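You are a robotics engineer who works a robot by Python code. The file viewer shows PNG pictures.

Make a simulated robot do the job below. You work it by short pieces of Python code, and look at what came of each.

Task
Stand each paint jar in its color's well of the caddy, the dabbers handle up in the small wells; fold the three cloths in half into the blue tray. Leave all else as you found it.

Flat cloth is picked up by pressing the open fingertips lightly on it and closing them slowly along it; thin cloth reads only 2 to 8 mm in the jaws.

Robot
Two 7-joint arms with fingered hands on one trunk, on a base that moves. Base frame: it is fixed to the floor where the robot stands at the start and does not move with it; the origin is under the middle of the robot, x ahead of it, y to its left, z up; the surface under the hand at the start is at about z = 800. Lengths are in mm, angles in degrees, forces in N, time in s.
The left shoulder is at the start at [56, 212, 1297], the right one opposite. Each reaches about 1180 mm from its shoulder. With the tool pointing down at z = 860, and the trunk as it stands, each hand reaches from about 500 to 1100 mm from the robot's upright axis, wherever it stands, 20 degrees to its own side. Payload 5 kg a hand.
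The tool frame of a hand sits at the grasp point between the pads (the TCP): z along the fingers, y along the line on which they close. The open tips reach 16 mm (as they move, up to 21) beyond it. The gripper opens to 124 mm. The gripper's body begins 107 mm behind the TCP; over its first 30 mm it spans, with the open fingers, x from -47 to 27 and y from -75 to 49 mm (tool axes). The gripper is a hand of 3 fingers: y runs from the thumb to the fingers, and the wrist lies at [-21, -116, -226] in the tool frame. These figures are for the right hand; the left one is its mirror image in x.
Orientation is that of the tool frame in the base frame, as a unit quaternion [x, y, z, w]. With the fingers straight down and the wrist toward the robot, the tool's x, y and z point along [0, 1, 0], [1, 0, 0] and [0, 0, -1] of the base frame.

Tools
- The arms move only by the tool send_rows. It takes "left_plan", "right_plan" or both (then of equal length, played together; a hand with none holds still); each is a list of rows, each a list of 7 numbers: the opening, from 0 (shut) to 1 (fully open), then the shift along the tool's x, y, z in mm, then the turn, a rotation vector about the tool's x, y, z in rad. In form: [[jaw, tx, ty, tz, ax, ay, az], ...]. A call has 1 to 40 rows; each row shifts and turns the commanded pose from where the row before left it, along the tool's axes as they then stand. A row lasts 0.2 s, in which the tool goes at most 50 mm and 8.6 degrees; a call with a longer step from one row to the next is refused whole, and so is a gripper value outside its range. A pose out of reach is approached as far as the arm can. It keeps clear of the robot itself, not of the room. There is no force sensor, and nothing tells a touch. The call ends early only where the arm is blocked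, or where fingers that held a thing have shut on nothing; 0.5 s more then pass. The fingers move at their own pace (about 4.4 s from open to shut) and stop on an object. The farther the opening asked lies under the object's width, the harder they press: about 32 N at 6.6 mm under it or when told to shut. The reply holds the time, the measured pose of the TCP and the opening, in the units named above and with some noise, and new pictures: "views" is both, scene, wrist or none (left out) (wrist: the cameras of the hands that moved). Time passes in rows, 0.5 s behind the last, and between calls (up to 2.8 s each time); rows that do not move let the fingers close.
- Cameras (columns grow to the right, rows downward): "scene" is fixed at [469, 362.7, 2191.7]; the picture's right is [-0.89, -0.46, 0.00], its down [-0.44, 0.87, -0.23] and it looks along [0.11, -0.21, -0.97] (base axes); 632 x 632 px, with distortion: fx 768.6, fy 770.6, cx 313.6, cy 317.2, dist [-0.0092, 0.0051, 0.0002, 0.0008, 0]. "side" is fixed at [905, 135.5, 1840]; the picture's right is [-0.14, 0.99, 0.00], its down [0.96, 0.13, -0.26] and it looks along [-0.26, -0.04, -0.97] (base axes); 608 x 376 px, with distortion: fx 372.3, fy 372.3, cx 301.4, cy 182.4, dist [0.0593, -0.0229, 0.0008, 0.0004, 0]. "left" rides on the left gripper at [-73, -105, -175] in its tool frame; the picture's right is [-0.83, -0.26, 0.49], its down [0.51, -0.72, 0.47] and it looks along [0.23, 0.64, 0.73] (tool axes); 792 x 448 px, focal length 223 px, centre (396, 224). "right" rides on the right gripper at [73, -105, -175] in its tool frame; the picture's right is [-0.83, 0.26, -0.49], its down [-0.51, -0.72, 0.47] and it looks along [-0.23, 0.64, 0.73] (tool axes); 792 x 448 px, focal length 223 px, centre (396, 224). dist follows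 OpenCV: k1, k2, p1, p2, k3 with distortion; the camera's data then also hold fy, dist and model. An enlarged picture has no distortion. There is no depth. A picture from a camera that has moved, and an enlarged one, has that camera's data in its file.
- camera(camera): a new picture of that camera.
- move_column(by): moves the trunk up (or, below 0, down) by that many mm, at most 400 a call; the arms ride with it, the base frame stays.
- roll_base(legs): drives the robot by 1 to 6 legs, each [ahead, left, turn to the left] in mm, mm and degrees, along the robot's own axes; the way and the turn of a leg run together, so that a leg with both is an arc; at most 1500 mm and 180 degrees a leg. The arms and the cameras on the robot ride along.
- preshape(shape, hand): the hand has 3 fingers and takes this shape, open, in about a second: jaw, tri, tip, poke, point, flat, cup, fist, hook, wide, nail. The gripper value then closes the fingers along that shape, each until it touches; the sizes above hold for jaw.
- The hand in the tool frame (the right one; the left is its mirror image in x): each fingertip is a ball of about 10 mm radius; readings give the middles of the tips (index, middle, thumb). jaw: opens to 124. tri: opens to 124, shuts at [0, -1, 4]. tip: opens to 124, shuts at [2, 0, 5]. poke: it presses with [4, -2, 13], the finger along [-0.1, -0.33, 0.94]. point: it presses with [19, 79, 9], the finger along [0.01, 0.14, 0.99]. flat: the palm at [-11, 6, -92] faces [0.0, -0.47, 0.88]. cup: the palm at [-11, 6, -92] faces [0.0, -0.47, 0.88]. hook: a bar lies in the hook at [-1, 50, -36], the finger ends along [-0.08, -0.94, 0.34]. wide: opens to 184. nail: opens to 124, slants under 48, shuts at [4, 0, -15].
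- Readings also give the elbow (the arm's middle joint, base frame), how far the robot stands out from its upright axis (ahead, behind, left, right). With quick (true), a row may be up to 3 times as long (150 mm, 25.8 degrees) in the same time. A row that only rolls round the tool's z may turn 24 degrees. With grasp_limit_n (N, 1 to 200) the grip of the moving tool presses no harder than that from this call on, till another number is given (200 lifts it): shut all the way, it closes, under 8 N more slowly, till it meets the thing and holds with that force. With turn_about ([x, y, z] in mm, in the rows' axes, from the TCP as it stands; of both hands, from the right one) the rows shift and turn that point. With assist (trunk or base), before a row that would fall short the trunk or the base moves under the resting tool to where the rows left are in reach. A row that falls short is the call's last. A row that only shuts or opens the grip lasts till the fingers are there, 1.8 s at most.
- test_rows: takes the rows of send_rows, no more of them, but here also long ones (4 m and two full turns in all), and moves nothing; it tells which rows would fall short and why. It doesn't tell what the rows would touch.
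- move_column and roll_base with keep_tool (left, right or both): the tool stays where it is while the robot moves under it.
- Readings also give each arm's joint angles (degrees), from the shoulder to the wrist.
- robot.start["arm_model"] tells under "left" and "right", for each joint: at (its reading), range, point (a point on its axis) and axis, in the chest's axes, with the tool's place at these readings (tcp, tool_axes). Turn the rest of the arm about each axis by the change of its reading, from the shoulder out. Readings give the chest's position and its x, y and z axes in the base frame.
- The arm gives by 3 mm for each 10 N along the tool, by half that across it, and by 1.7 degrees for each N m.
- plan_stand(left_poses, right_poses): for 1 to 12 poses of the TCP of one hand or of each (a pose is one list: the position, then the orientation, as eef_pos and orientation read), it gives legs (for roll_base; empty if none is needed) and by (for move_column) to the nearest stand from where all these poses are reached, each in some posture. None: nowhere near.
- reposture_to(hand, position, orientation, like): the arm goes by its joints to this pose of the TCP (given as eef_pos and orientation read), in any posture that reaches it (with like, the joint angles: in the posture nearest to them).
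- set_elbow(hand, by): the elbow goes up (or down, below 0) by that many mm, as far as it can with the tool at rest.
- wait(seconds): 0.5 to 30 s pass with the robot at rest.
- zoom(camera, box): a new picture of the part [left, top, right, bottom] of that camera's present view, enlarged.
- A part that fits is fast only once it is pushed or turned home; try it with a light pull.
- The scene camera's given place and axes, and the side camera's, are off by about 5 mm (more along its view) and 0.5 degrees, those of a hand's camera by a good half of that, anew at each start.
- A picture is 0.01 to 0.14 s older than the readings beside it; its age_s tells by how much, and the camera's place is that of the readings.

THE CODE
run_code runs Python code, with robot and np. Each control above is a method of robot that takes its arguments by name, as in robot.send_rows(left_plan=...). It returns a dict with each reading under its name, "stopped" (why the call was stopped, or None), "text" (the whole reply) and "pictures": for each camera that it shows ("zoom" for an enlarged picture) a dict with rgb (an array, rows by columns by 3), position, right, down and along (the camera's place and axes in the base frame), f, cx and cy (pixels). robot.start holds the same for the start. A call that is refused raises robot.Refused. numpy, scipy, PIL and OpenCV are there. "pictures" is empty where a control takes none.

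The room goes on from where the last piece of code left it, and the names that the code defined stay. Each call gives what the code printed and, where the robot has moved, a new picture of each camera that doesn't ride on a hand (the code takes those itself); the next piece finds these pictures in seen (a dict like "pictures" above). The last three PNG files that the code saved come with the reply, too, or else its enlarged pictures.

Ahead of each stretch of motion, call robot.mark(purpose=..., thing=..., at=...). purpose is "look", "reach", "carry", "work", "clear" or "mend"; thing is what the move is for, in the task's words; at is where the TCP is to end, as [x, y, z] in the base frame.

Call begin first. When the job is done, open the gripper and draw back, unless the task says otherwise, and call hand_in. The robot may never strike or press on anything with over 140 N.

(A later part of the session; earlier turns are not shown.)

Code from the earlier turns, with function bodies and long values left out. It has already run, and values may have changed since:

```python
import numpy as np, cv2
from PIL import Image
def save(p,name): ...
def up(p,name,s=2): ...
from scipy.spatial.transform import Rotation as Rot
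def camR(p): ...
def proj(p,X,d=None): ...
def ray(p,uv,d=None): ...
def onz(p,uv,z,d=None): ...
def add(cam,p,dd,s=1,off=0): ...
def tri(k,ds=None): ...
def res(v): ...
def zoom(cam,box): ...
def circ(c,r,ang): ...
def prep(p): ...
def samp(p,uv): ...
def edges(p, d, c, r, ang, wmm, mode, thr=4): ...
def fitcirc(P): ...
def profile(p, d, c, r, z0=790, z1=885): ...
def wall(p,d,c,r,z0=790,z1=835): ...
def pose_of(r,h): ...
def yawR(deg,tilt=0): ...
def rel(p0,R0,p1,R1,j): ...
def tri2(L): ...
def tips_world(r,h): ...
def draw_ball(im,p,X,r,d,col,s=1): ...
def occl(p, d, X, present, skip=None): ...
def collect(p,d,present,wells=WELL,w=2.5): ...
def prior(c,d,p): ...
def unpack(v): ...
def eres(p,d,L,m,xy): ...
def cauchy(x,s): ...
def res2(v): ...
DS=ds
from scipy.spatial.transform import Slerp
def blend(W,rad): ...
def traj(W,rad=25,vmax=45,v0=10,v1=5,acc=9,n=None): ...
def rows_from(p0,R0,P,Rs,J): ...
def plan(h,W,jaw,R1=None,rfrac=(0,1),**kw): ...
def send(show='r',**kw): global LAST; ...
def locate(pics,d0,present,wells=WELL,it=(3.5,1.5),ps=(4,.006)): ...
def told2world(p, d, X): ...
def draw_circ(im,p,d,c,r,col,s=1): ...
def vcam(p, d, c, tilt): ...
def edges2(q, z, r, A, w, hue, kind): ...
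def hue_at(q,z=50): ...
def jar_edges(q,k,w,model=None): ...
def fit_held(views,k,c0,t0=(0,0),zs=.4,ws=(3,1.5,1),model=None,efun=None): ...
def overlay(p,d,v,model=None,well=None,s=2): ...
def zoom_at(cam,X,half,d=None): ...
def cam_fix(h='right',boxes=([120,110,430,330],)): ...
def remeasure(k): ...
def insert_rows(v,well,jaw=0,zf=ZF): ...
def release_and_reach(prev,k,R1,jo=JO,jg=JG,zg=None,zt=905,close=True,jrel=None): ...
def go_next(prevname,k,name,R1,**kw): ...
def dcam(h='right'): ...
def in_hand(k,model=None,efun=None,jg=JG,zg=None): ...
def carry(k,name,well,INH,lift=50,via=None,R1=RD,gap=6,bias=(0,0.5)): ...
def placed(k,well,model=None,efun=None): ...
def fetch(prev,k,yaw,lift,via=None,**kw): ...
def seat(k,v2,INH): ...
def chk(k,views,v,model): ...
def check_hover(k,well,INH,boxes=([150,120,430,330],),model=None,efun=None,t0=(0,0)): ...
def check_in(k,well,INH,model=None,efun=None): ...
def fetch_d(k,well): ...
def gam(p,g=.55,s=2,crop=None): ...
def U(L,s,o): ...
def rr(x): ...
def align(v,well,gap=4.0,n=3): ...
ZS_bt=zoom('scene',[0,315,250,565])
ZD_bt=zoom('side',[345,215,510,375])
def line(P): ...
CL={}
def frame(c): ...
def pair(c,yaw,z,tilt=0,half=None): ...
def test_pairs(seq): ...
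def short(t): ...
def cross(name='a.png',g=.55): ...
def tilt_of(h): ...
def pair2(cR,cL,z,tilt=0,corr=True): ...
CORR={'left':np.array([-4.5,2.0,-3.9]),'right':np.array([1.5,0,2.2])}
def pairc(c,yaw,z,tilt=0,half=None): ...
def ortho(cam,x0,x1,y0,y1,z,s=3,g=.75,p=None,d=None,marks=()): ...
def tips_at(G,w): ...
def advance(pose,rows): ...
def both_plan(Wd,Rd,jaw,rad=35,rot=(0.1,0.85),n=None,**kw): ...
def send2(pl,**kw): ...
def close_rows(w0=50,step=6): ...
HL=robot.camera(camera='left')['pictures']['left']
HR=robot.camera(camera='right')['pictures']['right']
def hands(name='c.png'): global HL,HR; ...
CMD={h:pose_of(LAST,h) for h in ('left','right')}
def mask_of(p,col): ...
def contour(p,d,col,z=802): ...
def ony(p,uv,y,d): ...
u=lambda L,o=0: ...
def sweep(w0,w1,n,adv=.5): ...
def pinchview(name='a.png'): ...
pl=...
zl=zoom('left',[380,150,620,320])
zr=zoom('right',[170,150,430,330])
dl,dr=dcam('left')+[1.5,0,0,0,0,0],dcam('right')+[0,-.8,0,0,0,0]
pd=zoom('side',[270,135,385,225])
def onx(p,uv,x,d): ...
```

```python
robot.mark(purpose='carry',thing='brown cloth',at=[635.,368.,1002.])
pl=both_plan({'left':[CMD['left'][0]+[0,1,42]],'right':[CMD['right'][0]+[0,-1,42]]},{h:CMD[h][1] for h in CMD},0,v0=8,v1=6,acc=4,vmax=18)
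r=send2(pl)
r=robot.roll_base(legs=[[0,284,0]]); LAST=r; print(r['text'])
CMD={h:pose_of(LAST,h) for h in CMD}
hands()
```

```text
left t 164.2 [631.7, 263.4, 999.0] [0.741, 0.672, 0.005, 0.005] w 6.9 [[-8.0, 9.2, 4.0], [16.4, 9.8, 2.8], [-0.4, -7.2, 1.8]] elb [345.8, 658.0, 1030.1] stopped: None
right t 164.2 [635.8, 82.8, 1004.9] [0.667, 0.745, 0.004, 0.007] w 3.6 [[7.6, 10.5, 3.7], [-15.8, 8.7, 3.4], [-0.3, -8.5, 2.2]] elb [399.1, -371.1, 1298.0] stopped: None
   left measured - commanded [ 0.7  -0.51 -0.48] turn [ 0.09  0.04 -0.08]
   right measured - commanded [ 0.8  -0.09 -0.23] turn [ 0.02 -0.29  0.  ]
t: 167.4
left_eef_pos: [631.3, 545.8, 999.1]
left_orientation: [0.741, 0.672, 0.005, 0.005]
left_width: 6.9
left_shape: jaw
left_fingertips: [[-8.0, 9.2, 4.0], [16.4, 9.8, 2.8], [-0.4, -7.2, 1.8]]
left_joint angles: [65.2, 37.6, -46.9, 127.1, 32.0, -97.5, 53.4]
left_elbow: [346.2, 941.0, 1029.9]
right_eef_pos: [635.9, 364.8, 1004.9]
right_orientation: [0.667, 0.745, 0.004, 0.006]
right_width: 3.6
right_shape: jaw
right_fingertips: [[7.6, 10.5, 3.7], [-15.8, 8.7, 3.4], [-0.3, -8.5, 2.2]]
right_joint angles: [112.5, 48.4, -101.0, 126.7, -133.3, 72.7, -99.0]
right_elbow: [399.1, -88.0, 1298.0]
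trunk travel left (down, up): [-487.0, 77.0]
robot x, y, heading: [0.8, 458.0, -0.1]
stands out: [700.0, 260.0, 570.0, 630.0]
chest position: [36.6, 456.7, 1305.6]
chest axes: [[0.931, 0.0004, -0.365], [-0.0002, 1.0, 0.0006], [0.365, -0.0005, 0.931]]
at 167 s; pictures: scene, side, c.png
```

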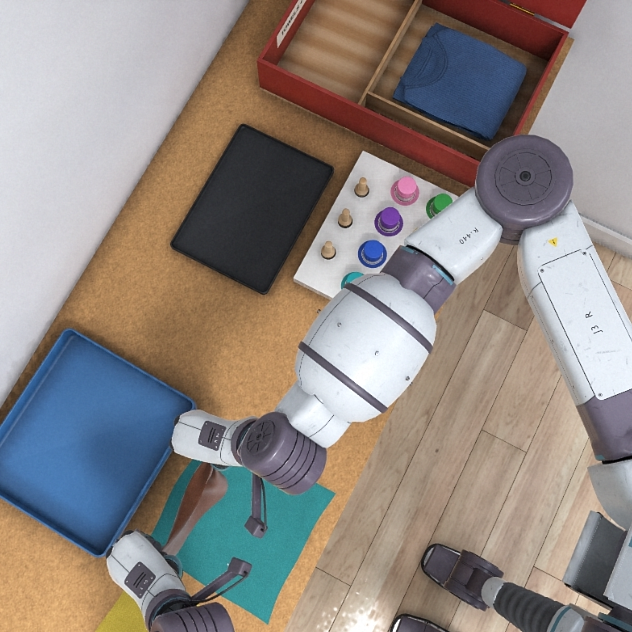

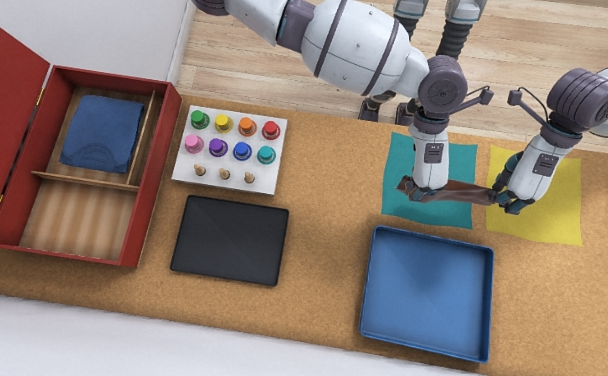

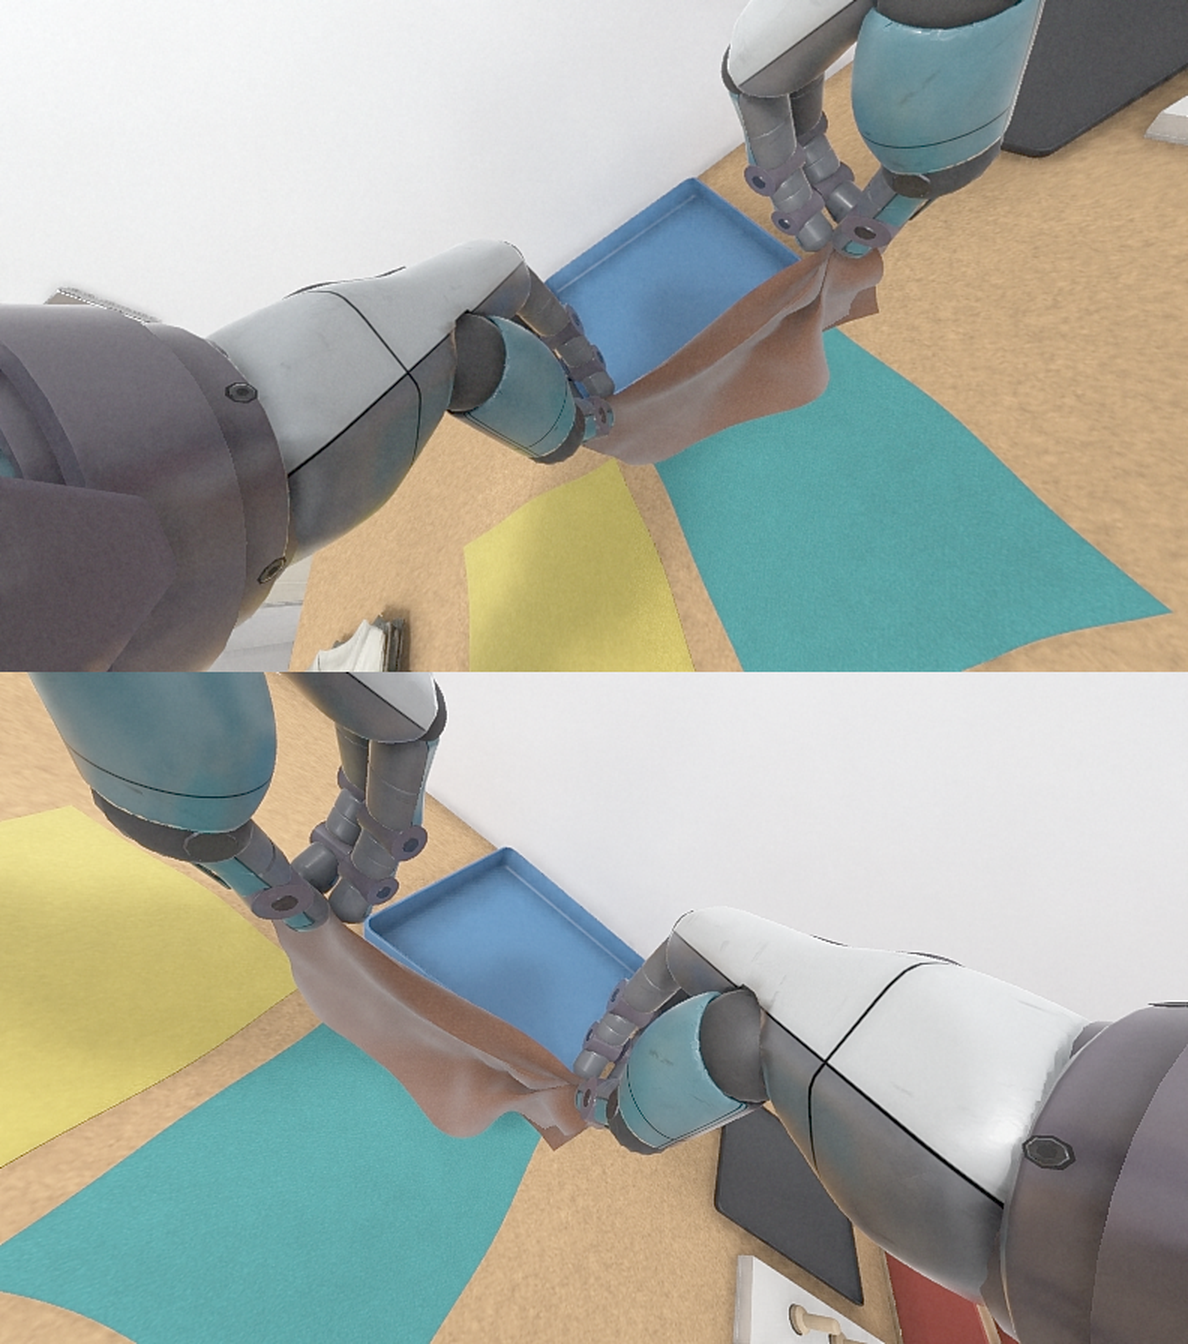

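```python
def lay_plan(W,jaw=0,rad=25,vmax=22,v0=7,v1=5,acc=4,widen=0):
    # W rows: x,y,z (world, middle between the hands), yaw of the line, tilt
    pw={h:CMD[h][0]-CORR[h] for h in CMD}; m0=(pw['left']+pw['right'])/2; v=pw['left']-pw['right']; y0=np.degrees(np.arctan2(-v[0],v[1]))
    t0=np.mean([np.degrees(np.arcsin(-CMD[h][1].apply([0,0,-1])@np.array([np.cos(np.radians(y0)),np.sin(np.radians(y0)),0]))) for h in CMD])
    W=np.vstack([np.r_[m0,y0,t0],np.array(W,float)]); P,uu=traj(W[:,:3],rad=rad,vmax=vmax,v0=v0,v1=v1,acc=acc)
    s=np.r_[0,np.cumsum(np.linalg.norm(np.diff(W[:,:3],axis=0),axis=1))]; s/=s[-1]
    yaw=np.interp(uu,s,W[:,3]); til=np.interp(uu,s,W[:,4]); out={}
    for h,sg in (('left',1),('right',-1)):
        Ps=[];Rs=[]
        for p,a,t,u_ in zip(P,yaw,til,uu):
            Q=Rot.from_euler('z',a,degrees=True)*Rot.from_euler('y',-(t-t0),degrees=True)*Rot.from_euler('z',-y0,degrees=True)
            Ps.append(p+Q.apply(pw[h]-m0+sg*widen/2*u_*v/np.linalg.norm(v))+CORR[h]); Rs.append(Q*CMD[h][1])
        out[h+'_plan']=rows_from(*CMD[h],Ps,Rs,[jaw(x) if callable(jaw) else jaw for x in uu])
    print('from',m0,y0,t0,len(P),'rows'); return out
dl,dr=dcam('left')+[1.5,0,0,0,0,0],dcam('right')+[0,-.8,0,0,0,0]
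print('floor corners',tri2([(HL,dl,u([(695,197)])[0]),(ZS_bt,DS['S'],(184,54))]),tri2([(HR,dr,u([(508,875)],672)[0]),(ZD_bt,DS['D'],(421.5,334))]))
pl=lay_plan([(768,461,1000,-3,0),(772,461,950,-3,-3),(800,460,915,-4,-8),(850,457,868,-5,-17),(893,455,833,-6,-25)],widen=1)
t=short(robot.test_rows(**pl)['text']); print(t)
robot.mark(purpose='work',thing='brown cloth',at=[885.,365.,835.])
if t.startswith('every'):
    r=send2(pl); hands(); Image.fromarray(ortho('side',700,1030,280,630,806)).save('a.png'); pinchview('b.png')
```

```text
floor corners (array([991.3 , 302.2 , 806.19]), np.float64(0.21507669310629773)) (array([1007.25,  589.22,  796.46]), np.float64(6.549852127115202))
from [ 635.1   454.3  1002.85] -0.44811427804247117 0.8141116280540717 19 rows
every row is in reach
left t 171.7 [898.0, 547.5, 829.2] [0.754, 0.62, -0.154, -0.154] w 6.8 [[-8.0, 9.2, 4.0], [16.4, 9.8, 2.8], [-0.4, -7.2, 1.8]] elb [480.9, 740.9, 1090.8] stopped: None
right t 171.7 [884.5, 367.0, 834.9] [0.684, 0.696, -0.137, -0.169] w 3.2 [[9.2, 10.0, 3.4], [-15.3, 7.4, 3.9], [0.2, -7.0, 1.1]] elb [507.1, 115.9, 1201.9] stopped: None
   left measured - commanded [ 0.03  1.   -0.04] turn [ 0.13 -0.16  0.04]
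   right measured - commanded [-0.53  1.5  -0.16] turn [ 0.15 -0.1  -0.17]
at 172 s; pictures: scene, side, c.png, a.png, b.png
```

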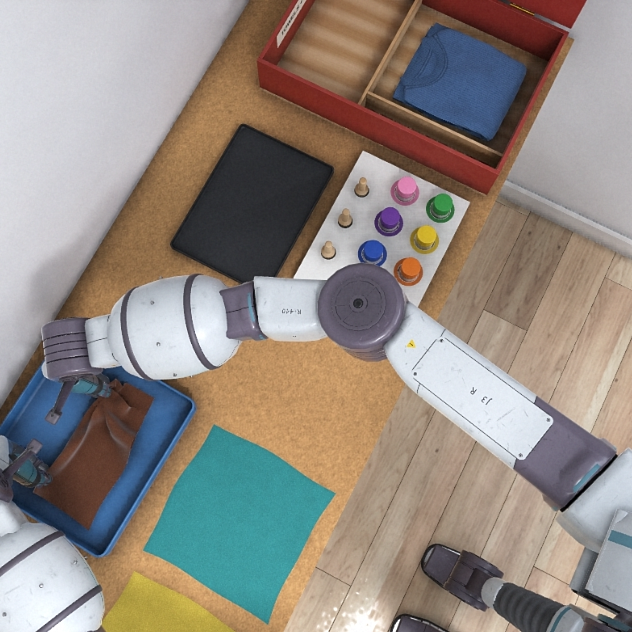

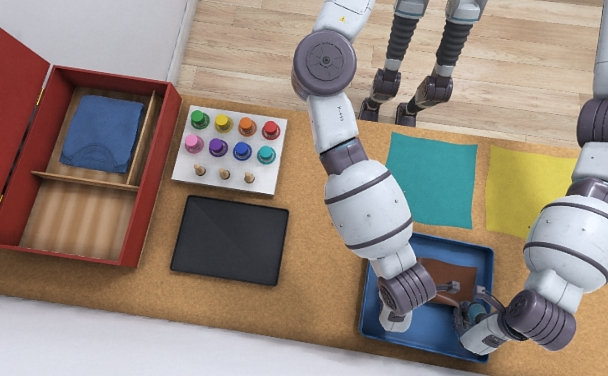

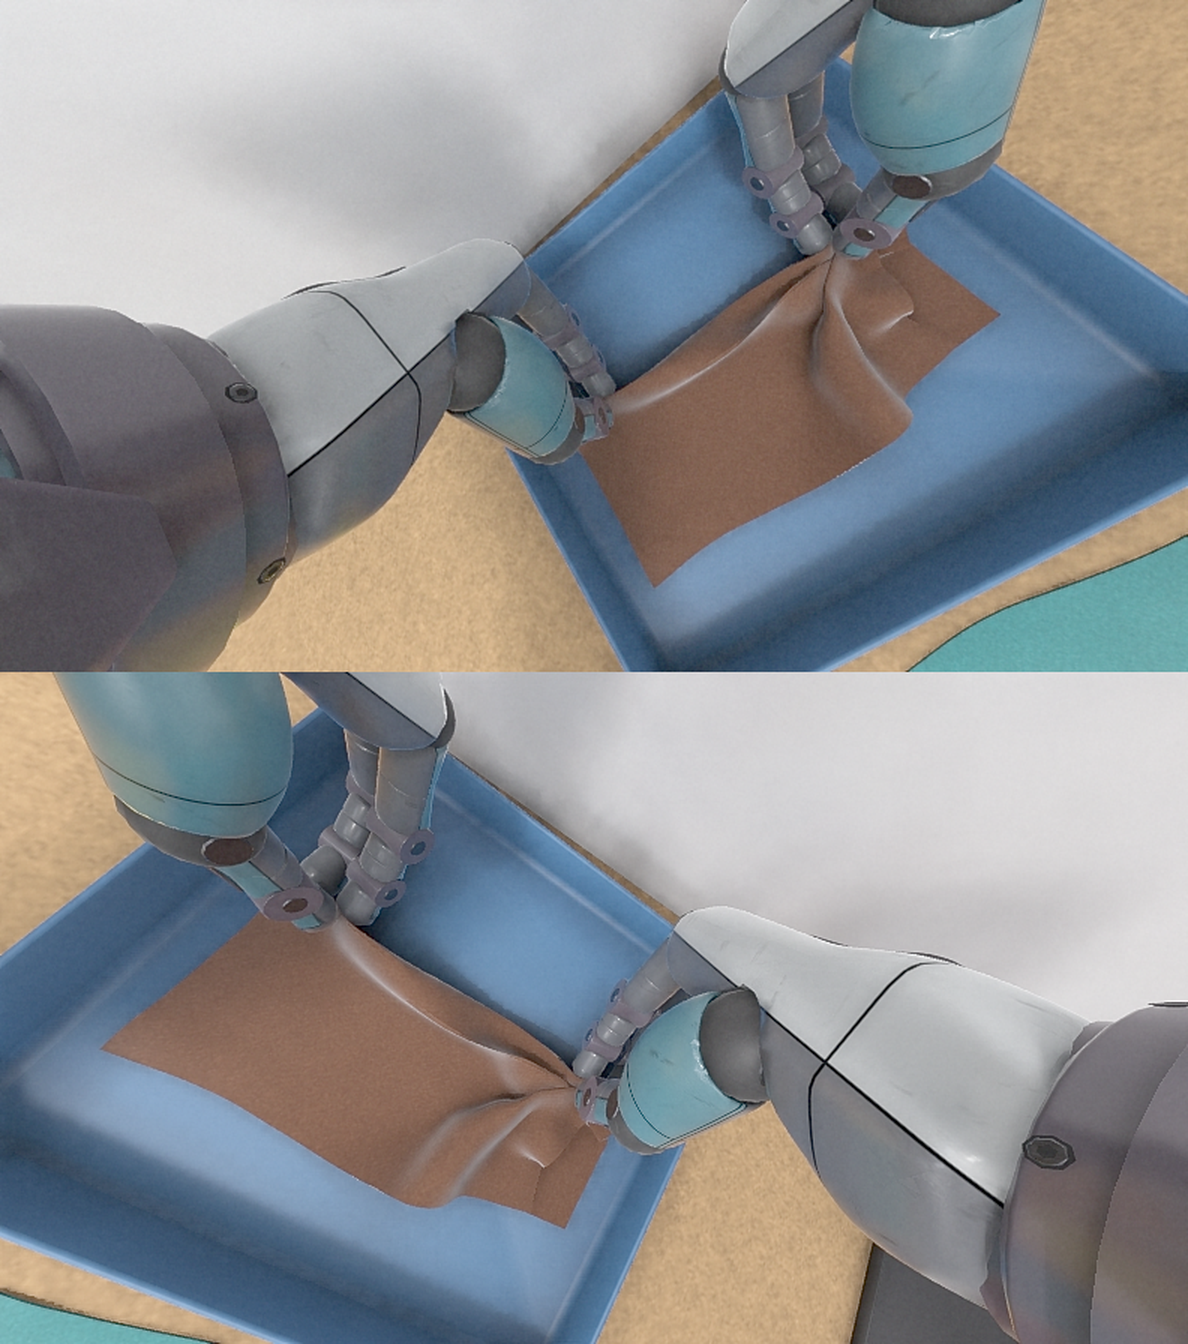

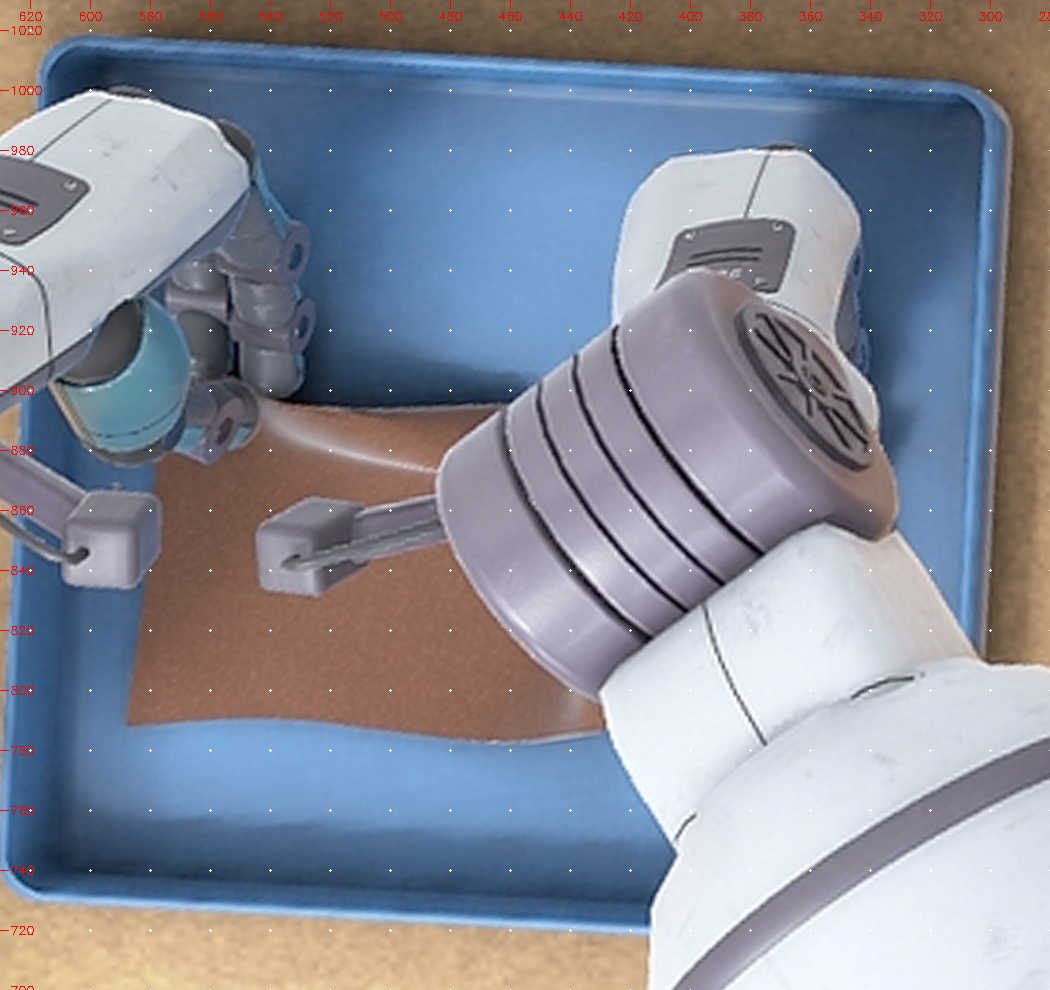

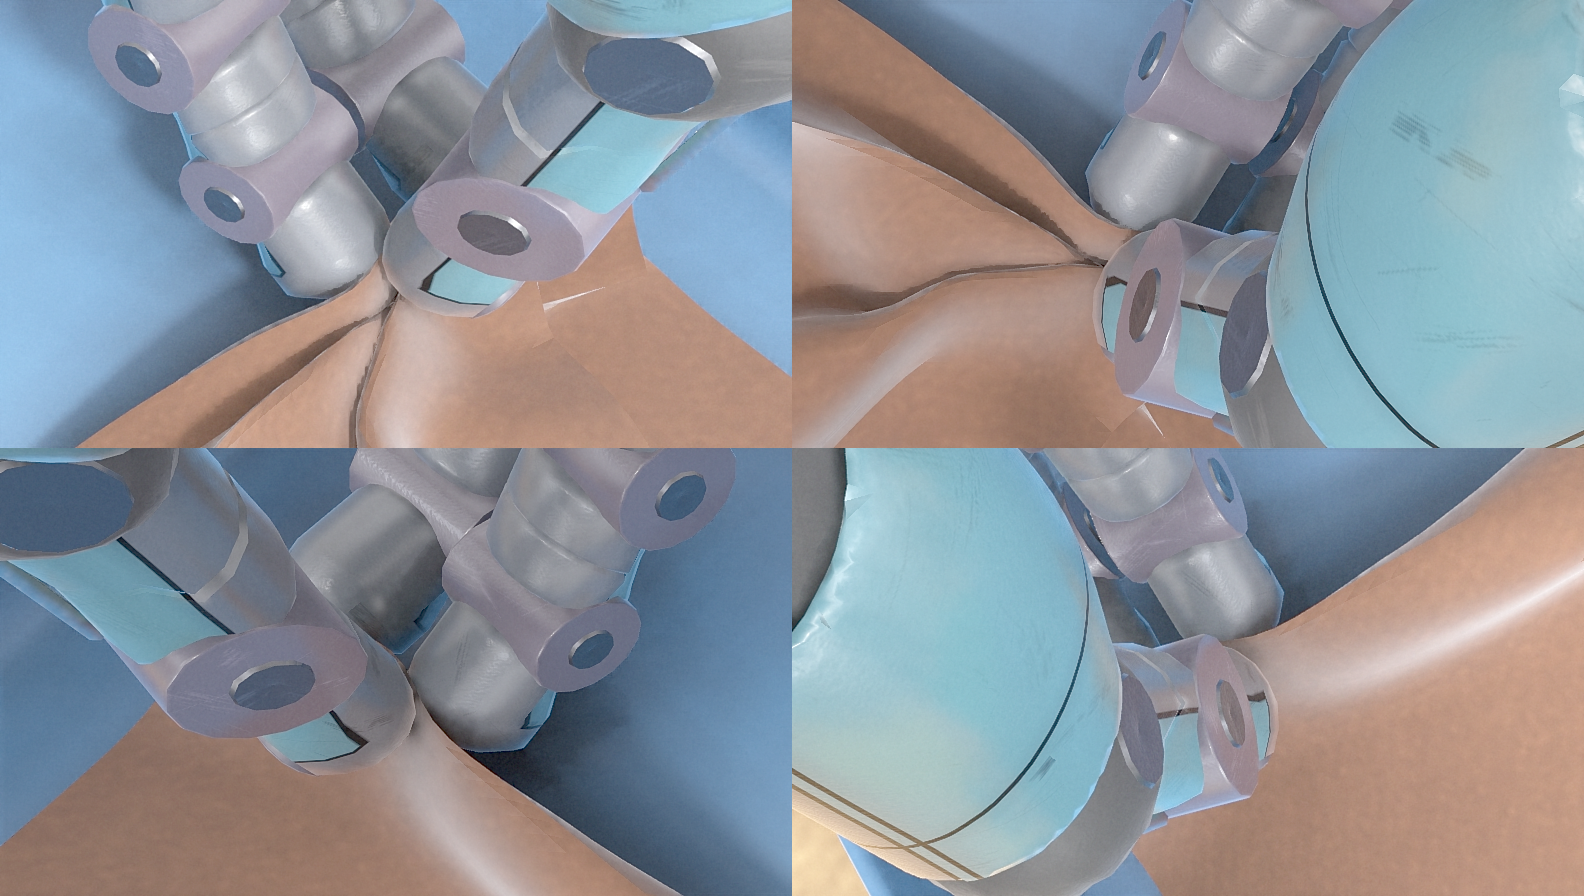

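```python
robot.mark(purpose='clear',thing='brown cloth',at=[905.,367.,885.])
J=30/124
rel_=[[10/124+.04,0,-3,-1,0,0,0],[22/124,0,-3,-1,0,0,0],[J,0,-3,-2,0,0,0],[J,0,0,-5,0,0,0],[J,0,0,-10,0.03,0,0],[J,0,-2,-16,-0.0,0,0],[J,0,-4,-14,0,0,0]]
rel_[4][4]=0
r=send2(dict(left_plan=rel_,right_plan=rel_))
hands(); Image.fromarray(ortho('scene',700,1030,280,630,808)).save('a.png')
```

```text
left t 173.7 [905.5, 547.6, 880.2] [0.754, 0.62, -0.152, -0.153] w 28.9 [[-7.8, 23.7, 5.0], [16.5, 25.0, 4.8], [0.2, -24.9, 3.8]] elb [490.1, 744.0, 1111.0] stopped: None
right t 173.7 [892.3, 364.4, 885.6] [0.685, 0.696, -0.137, -0.167] w 27.4 [[8.1, 24.6, 5.1], [-15.9, 25.0, 5.6], [-0.6, -26.2, 4.1]] elb [509.1, 109.1, 1227.9] stopped: None
   left measured - commanded [0.25 0.48 0.24] turn [-0.09 -0.06  0.02]
   right measured - commanded [ 0.28  1.32 -0.17] turn [-0.02 -0.24 -0.06]
at 174 s; pictures: scene, side, c.png, a.png
```

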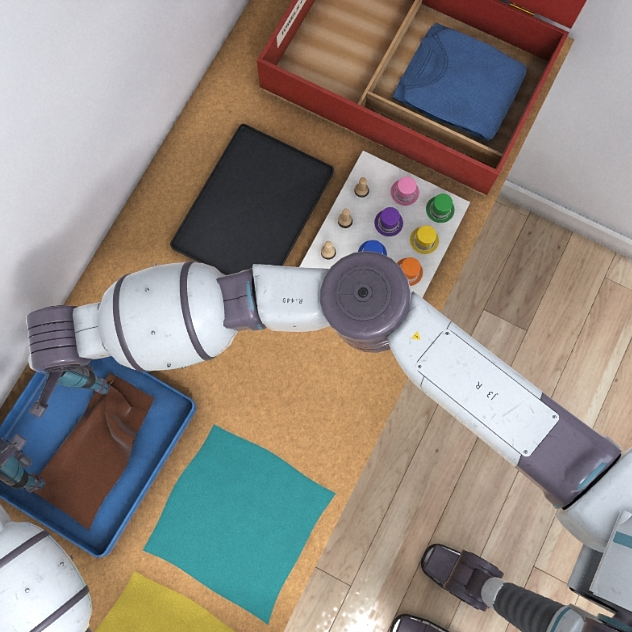

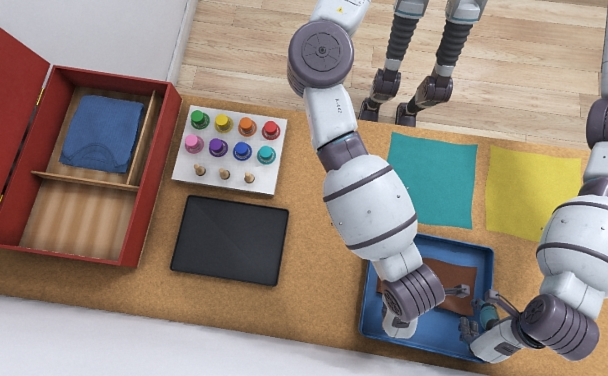

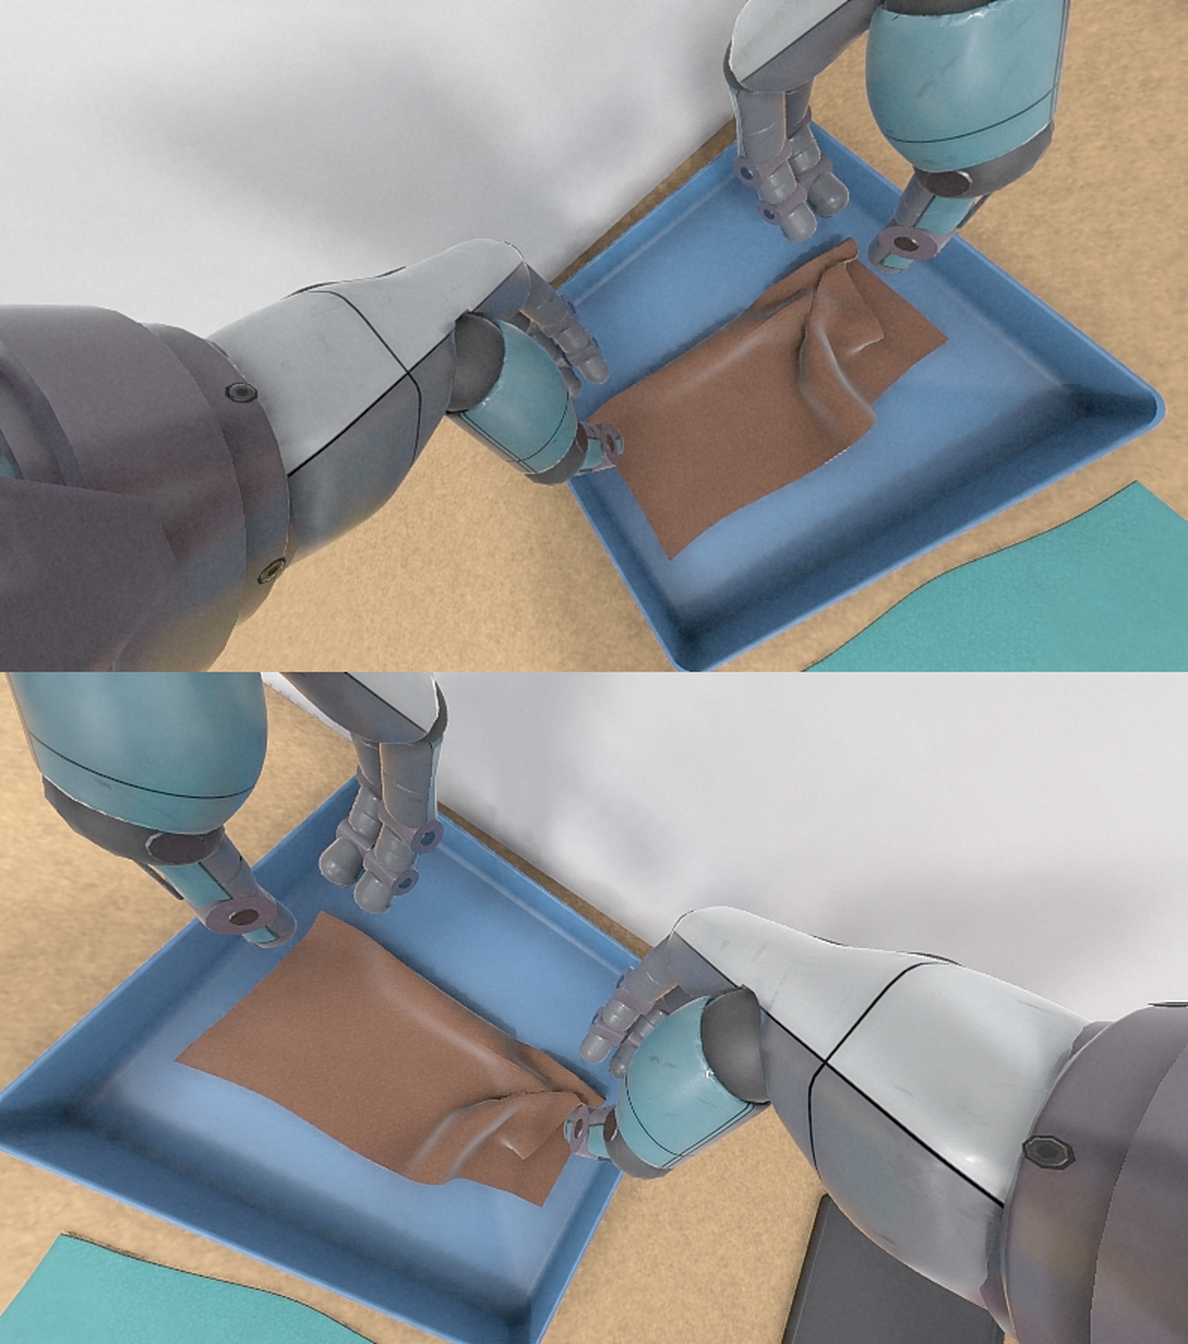

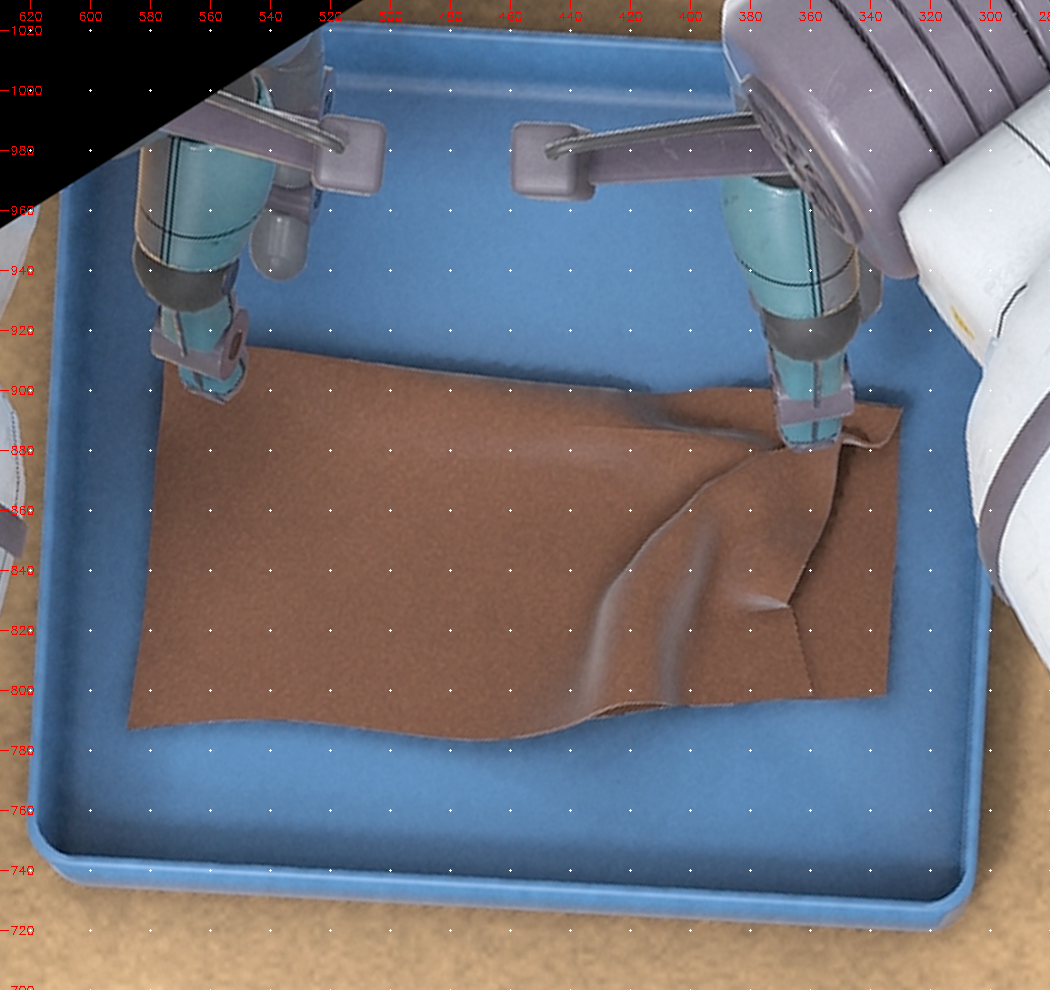

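```python
zl=zoom('left',[490,140,660,310]); zr=zoom('right',[250,235,420,375])
Image.fromarray(gam(zl,.6,2)).save('a.png'); Image.fromarray(gam(zr,.6,2)).save('b.png'); Image.fromarray(ortho('scene',770,920,310,470,808,s=6)).save('c.png')
```

```text
at 174 s; pictures: a.png, b.png, c.png
```

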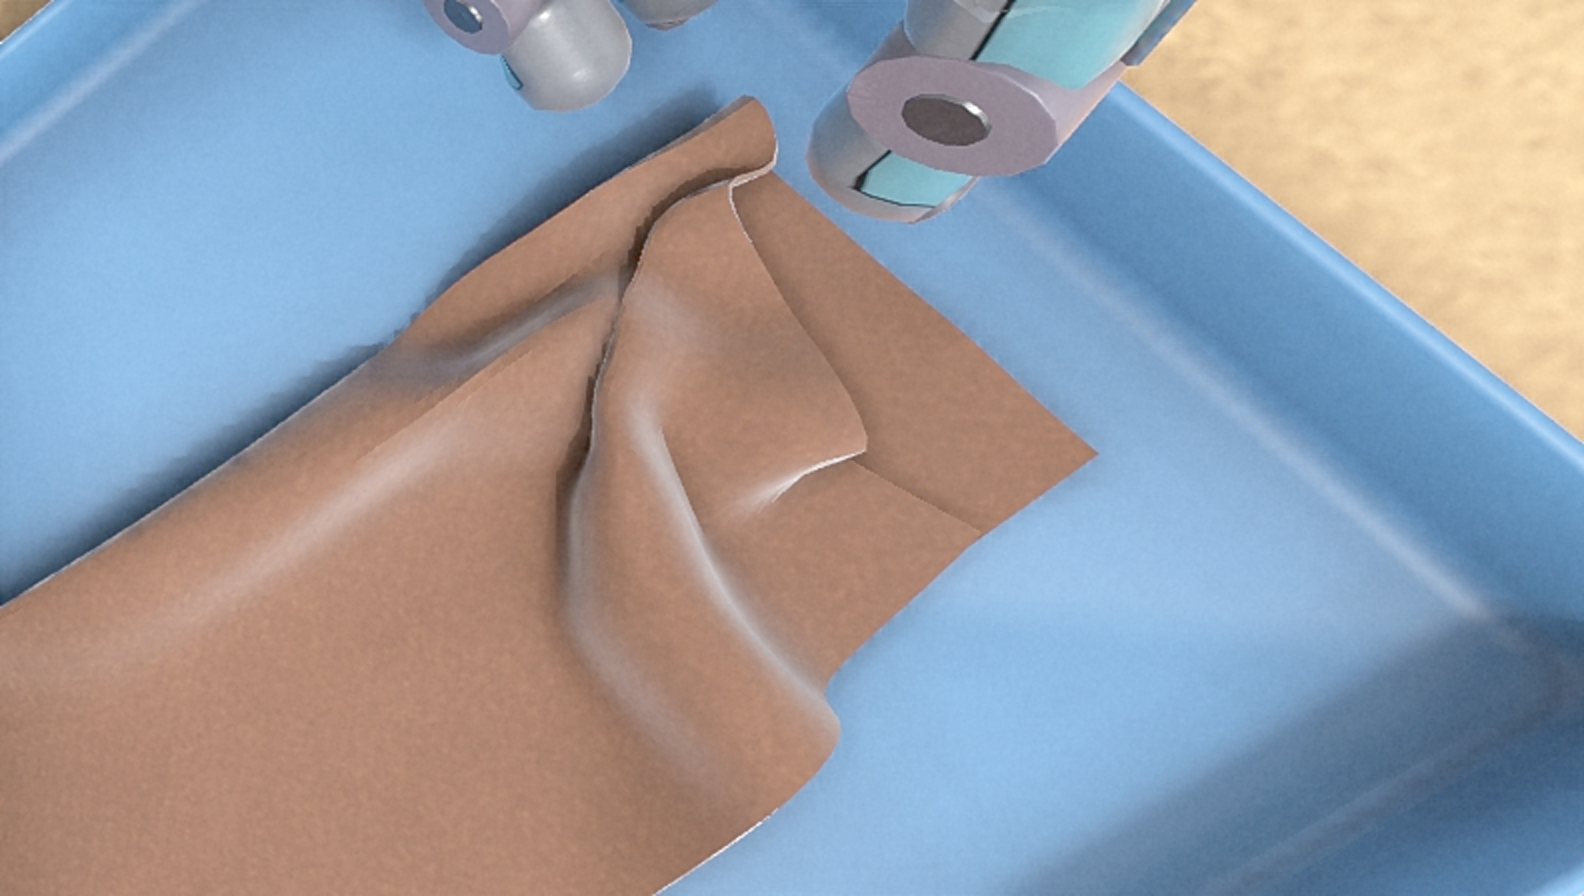

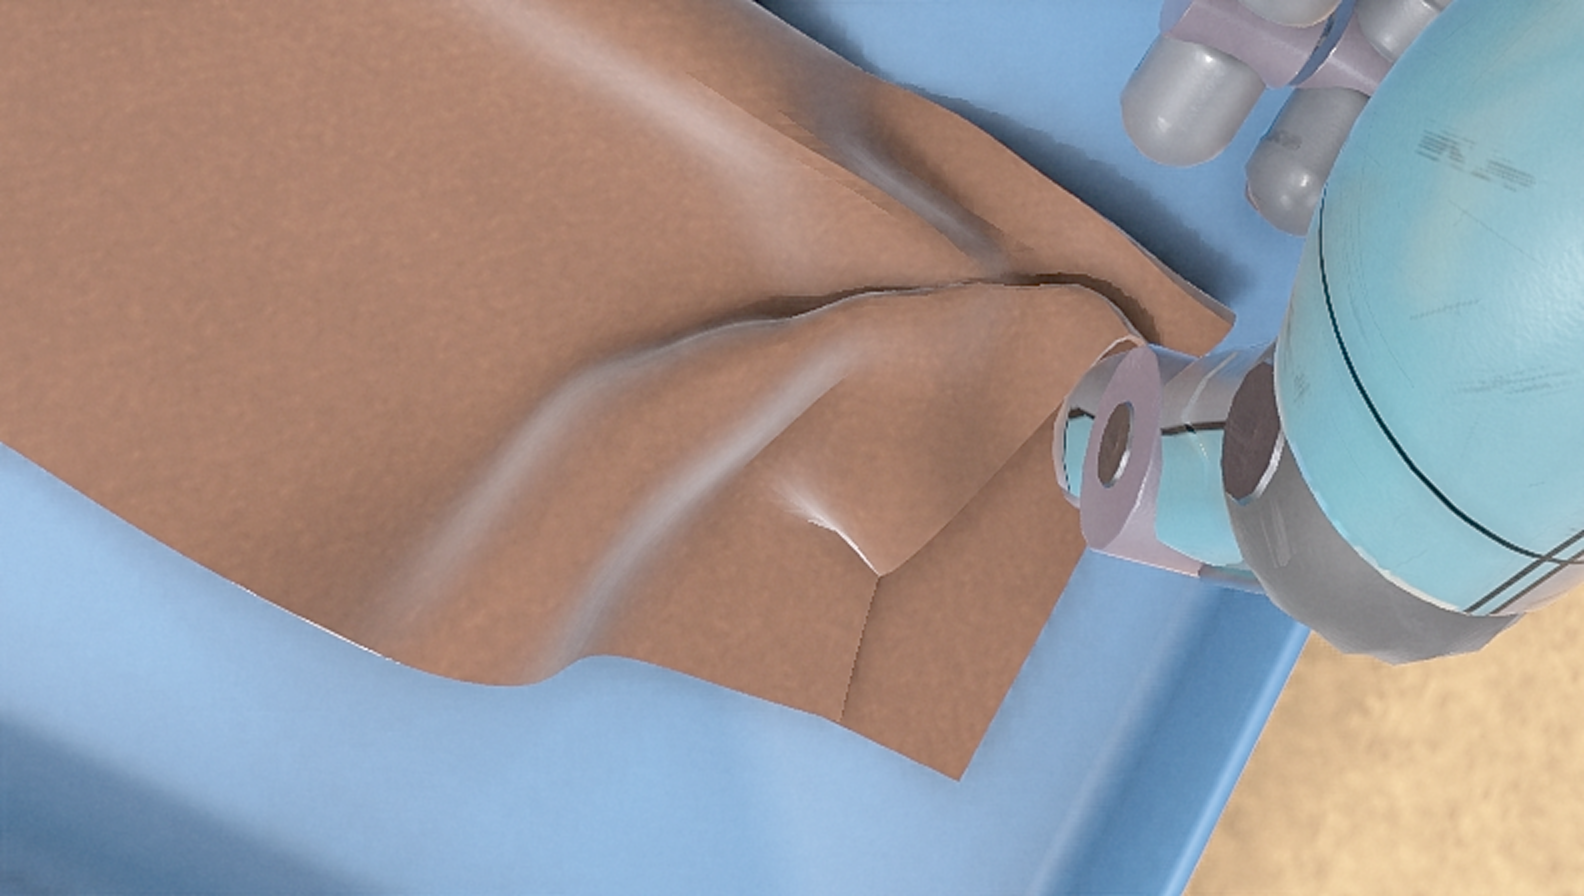

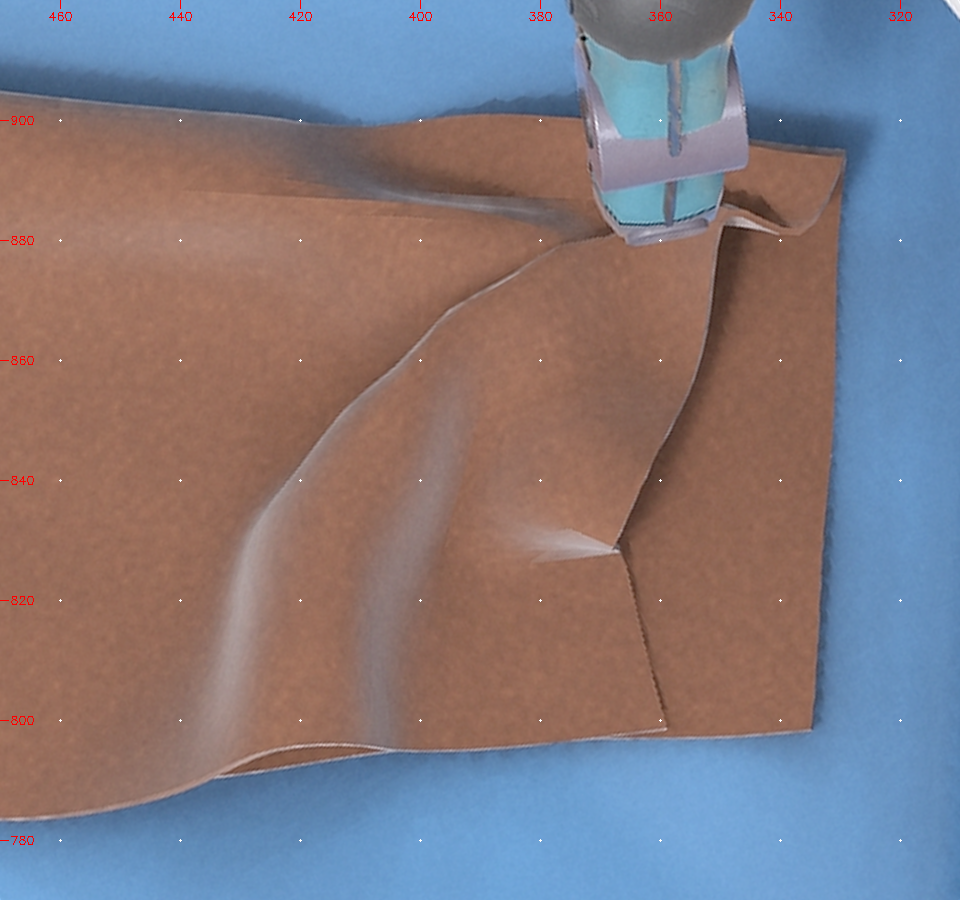

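```python
dl,dr=dcam('left')+[1.5,0,0,0,0,0],dcam('right')+[0,-.8,0,0,0,0]
ps=zoom('scene',[80,360,186,466])
for n,xy_,a,b in (('bottom corner',(798.5,334.6),(1098,454),(960,780)),('top corner',(798.5,359),(981,532),(842,721))):
    uv=proj(ps,np.r_[xy_,808],DS['S'])[0]
    print(n,*tri2([(zl,dl,np.array(a)/2),(zr,dr,np.array(b)/2),(ps,DS['S'],uv)]),*tri2([(zr,dr,np.array(b)/2),(ps,DS['S'],uv)]))
print('wrinkle',*tri2([(zl,dl,(838/2,735/2)),(zr,dr,(510/2,685/2))]))
ct,yt=frame(CL['teal']); print(ct,yt)
Image.fromarray(ortho('scene',410,720,305,615,802)).save('a.png')
```

```text
bottom corner [798.46 335.21 806.07] 2.228299364530125 [797.6  335.48 809.53] 0.9961554607809244
top corner [798.89 359.46 804.87] 2.2616743048926162 [797.97 359.6  809.01] 0.6624201045772342
wrinkle [793.44 414.47 834.68] 2.3442280400888587
[558.66 455.94] -1.710190269990217
at 174 s; pictures: a.png
```

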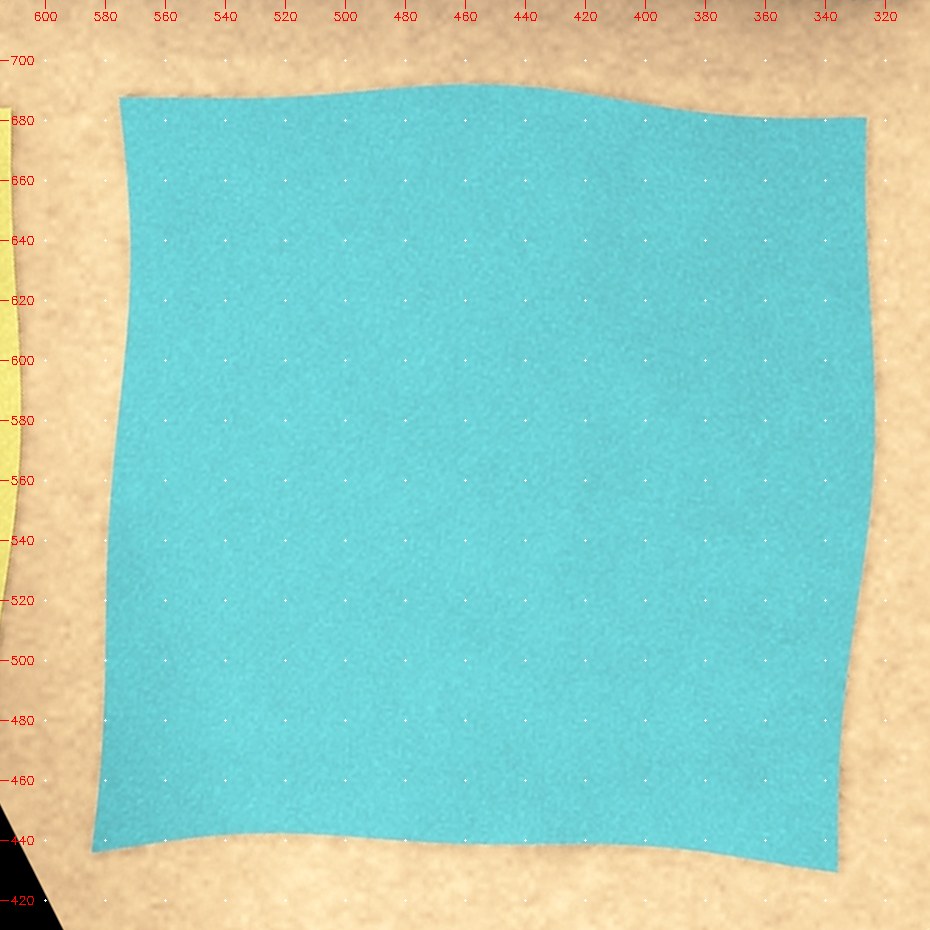

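```python
YO=6; TB={'left':-0.1,'right':0.3}; W0=62
GT=pair2([557,357],[563,547],900)
def one(h,W,R1,jaw,rot=(0.1,.9),n=None,**kw):
    P,uu=traj([CMD[h][0]]+list(W),n=n,**kw); sl=Slerp([0,1],Rot.concatenate([CMD[h][1],R1])); N=len(P)
    f=np.clip((np.arange(1,N+1)/N-rot[0])/(rot[1]-rot[0]),0,1); return rows_from(*CMD[h],P,[sl(float(x)) for x in f],[jaw]*N)
L=one('left',[GT['left'][0]],GT['left'][1],W0/124,rot=(0,.8))
cr=CORR['right']; J=28/124
Rr=one('right',[np.r_[830,440,880]+cr,np.r_[792,476,862]+cr,np.r_[792,476,835.5]+cr],CMD['right'][1],J,rad=14,v0=8,v1=5,acc=7)
st=advance(CMD['right'],Rr); P,uu=traj([st[0],np.r_[790,372,835.5]+cr,np.r_[790,362,872]+cr],rad=10,vmax=13,v0=6,v1=8,acc=5)
Rr=[[J,0,0,0,0,0,0]]*4+Rr+rows_from(*st,P,[st[1]]*len(P),[J]*len(P))
L=L+[[W0/124,0,0,0,0,0,0]]*(len(Rr)-len(L)); pl=dict(left_plan=L,right_plan=Rr); print(len(Rr))
t=short(robot.test_rows(**pl)['text']); print(t)
robot.mark(purpose='work',thing='brown cloth',at=[791.,362.,874.])
if t.startswith('every'):
    r=send2(pl); hands(); Image.fromarray(ortho('scene',700,1030,280,630,808)).save('a.png')
```

```text
25
every row is in reach
left t 179.3 [558.7, 550.3, 895.7] [0.755, 0.655, -0.002, -0.002] w 59.0 [[-8.1, 40.5, 5.0], [15.7, 40.8, 4.4], [0.0, -41.9, 4.0]] elb [268.0, 972.1, 992.9] stopped: None
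right t 179.3 [791.3, 363.4, 874.8] [0.684, 0.697, -0.137, -0.167] w 26.4 [[7.9, 24.0, 5.4], [-16.0, 23.7, 5.0], [-0.2, -24.7, 4.2]] elb [476.8, 27.2, 1237.0] stopped: None
   left measured - commanded [ 0.2  1.3 -0.4] turn [ 0.22 -0.02  0.3 ]
   right measured - commanded [-0.2  1.4  0.6] turn [-0.02 -0.27 -0.22]
at 179 s; pictures: scene, side, c.png, a.png
```

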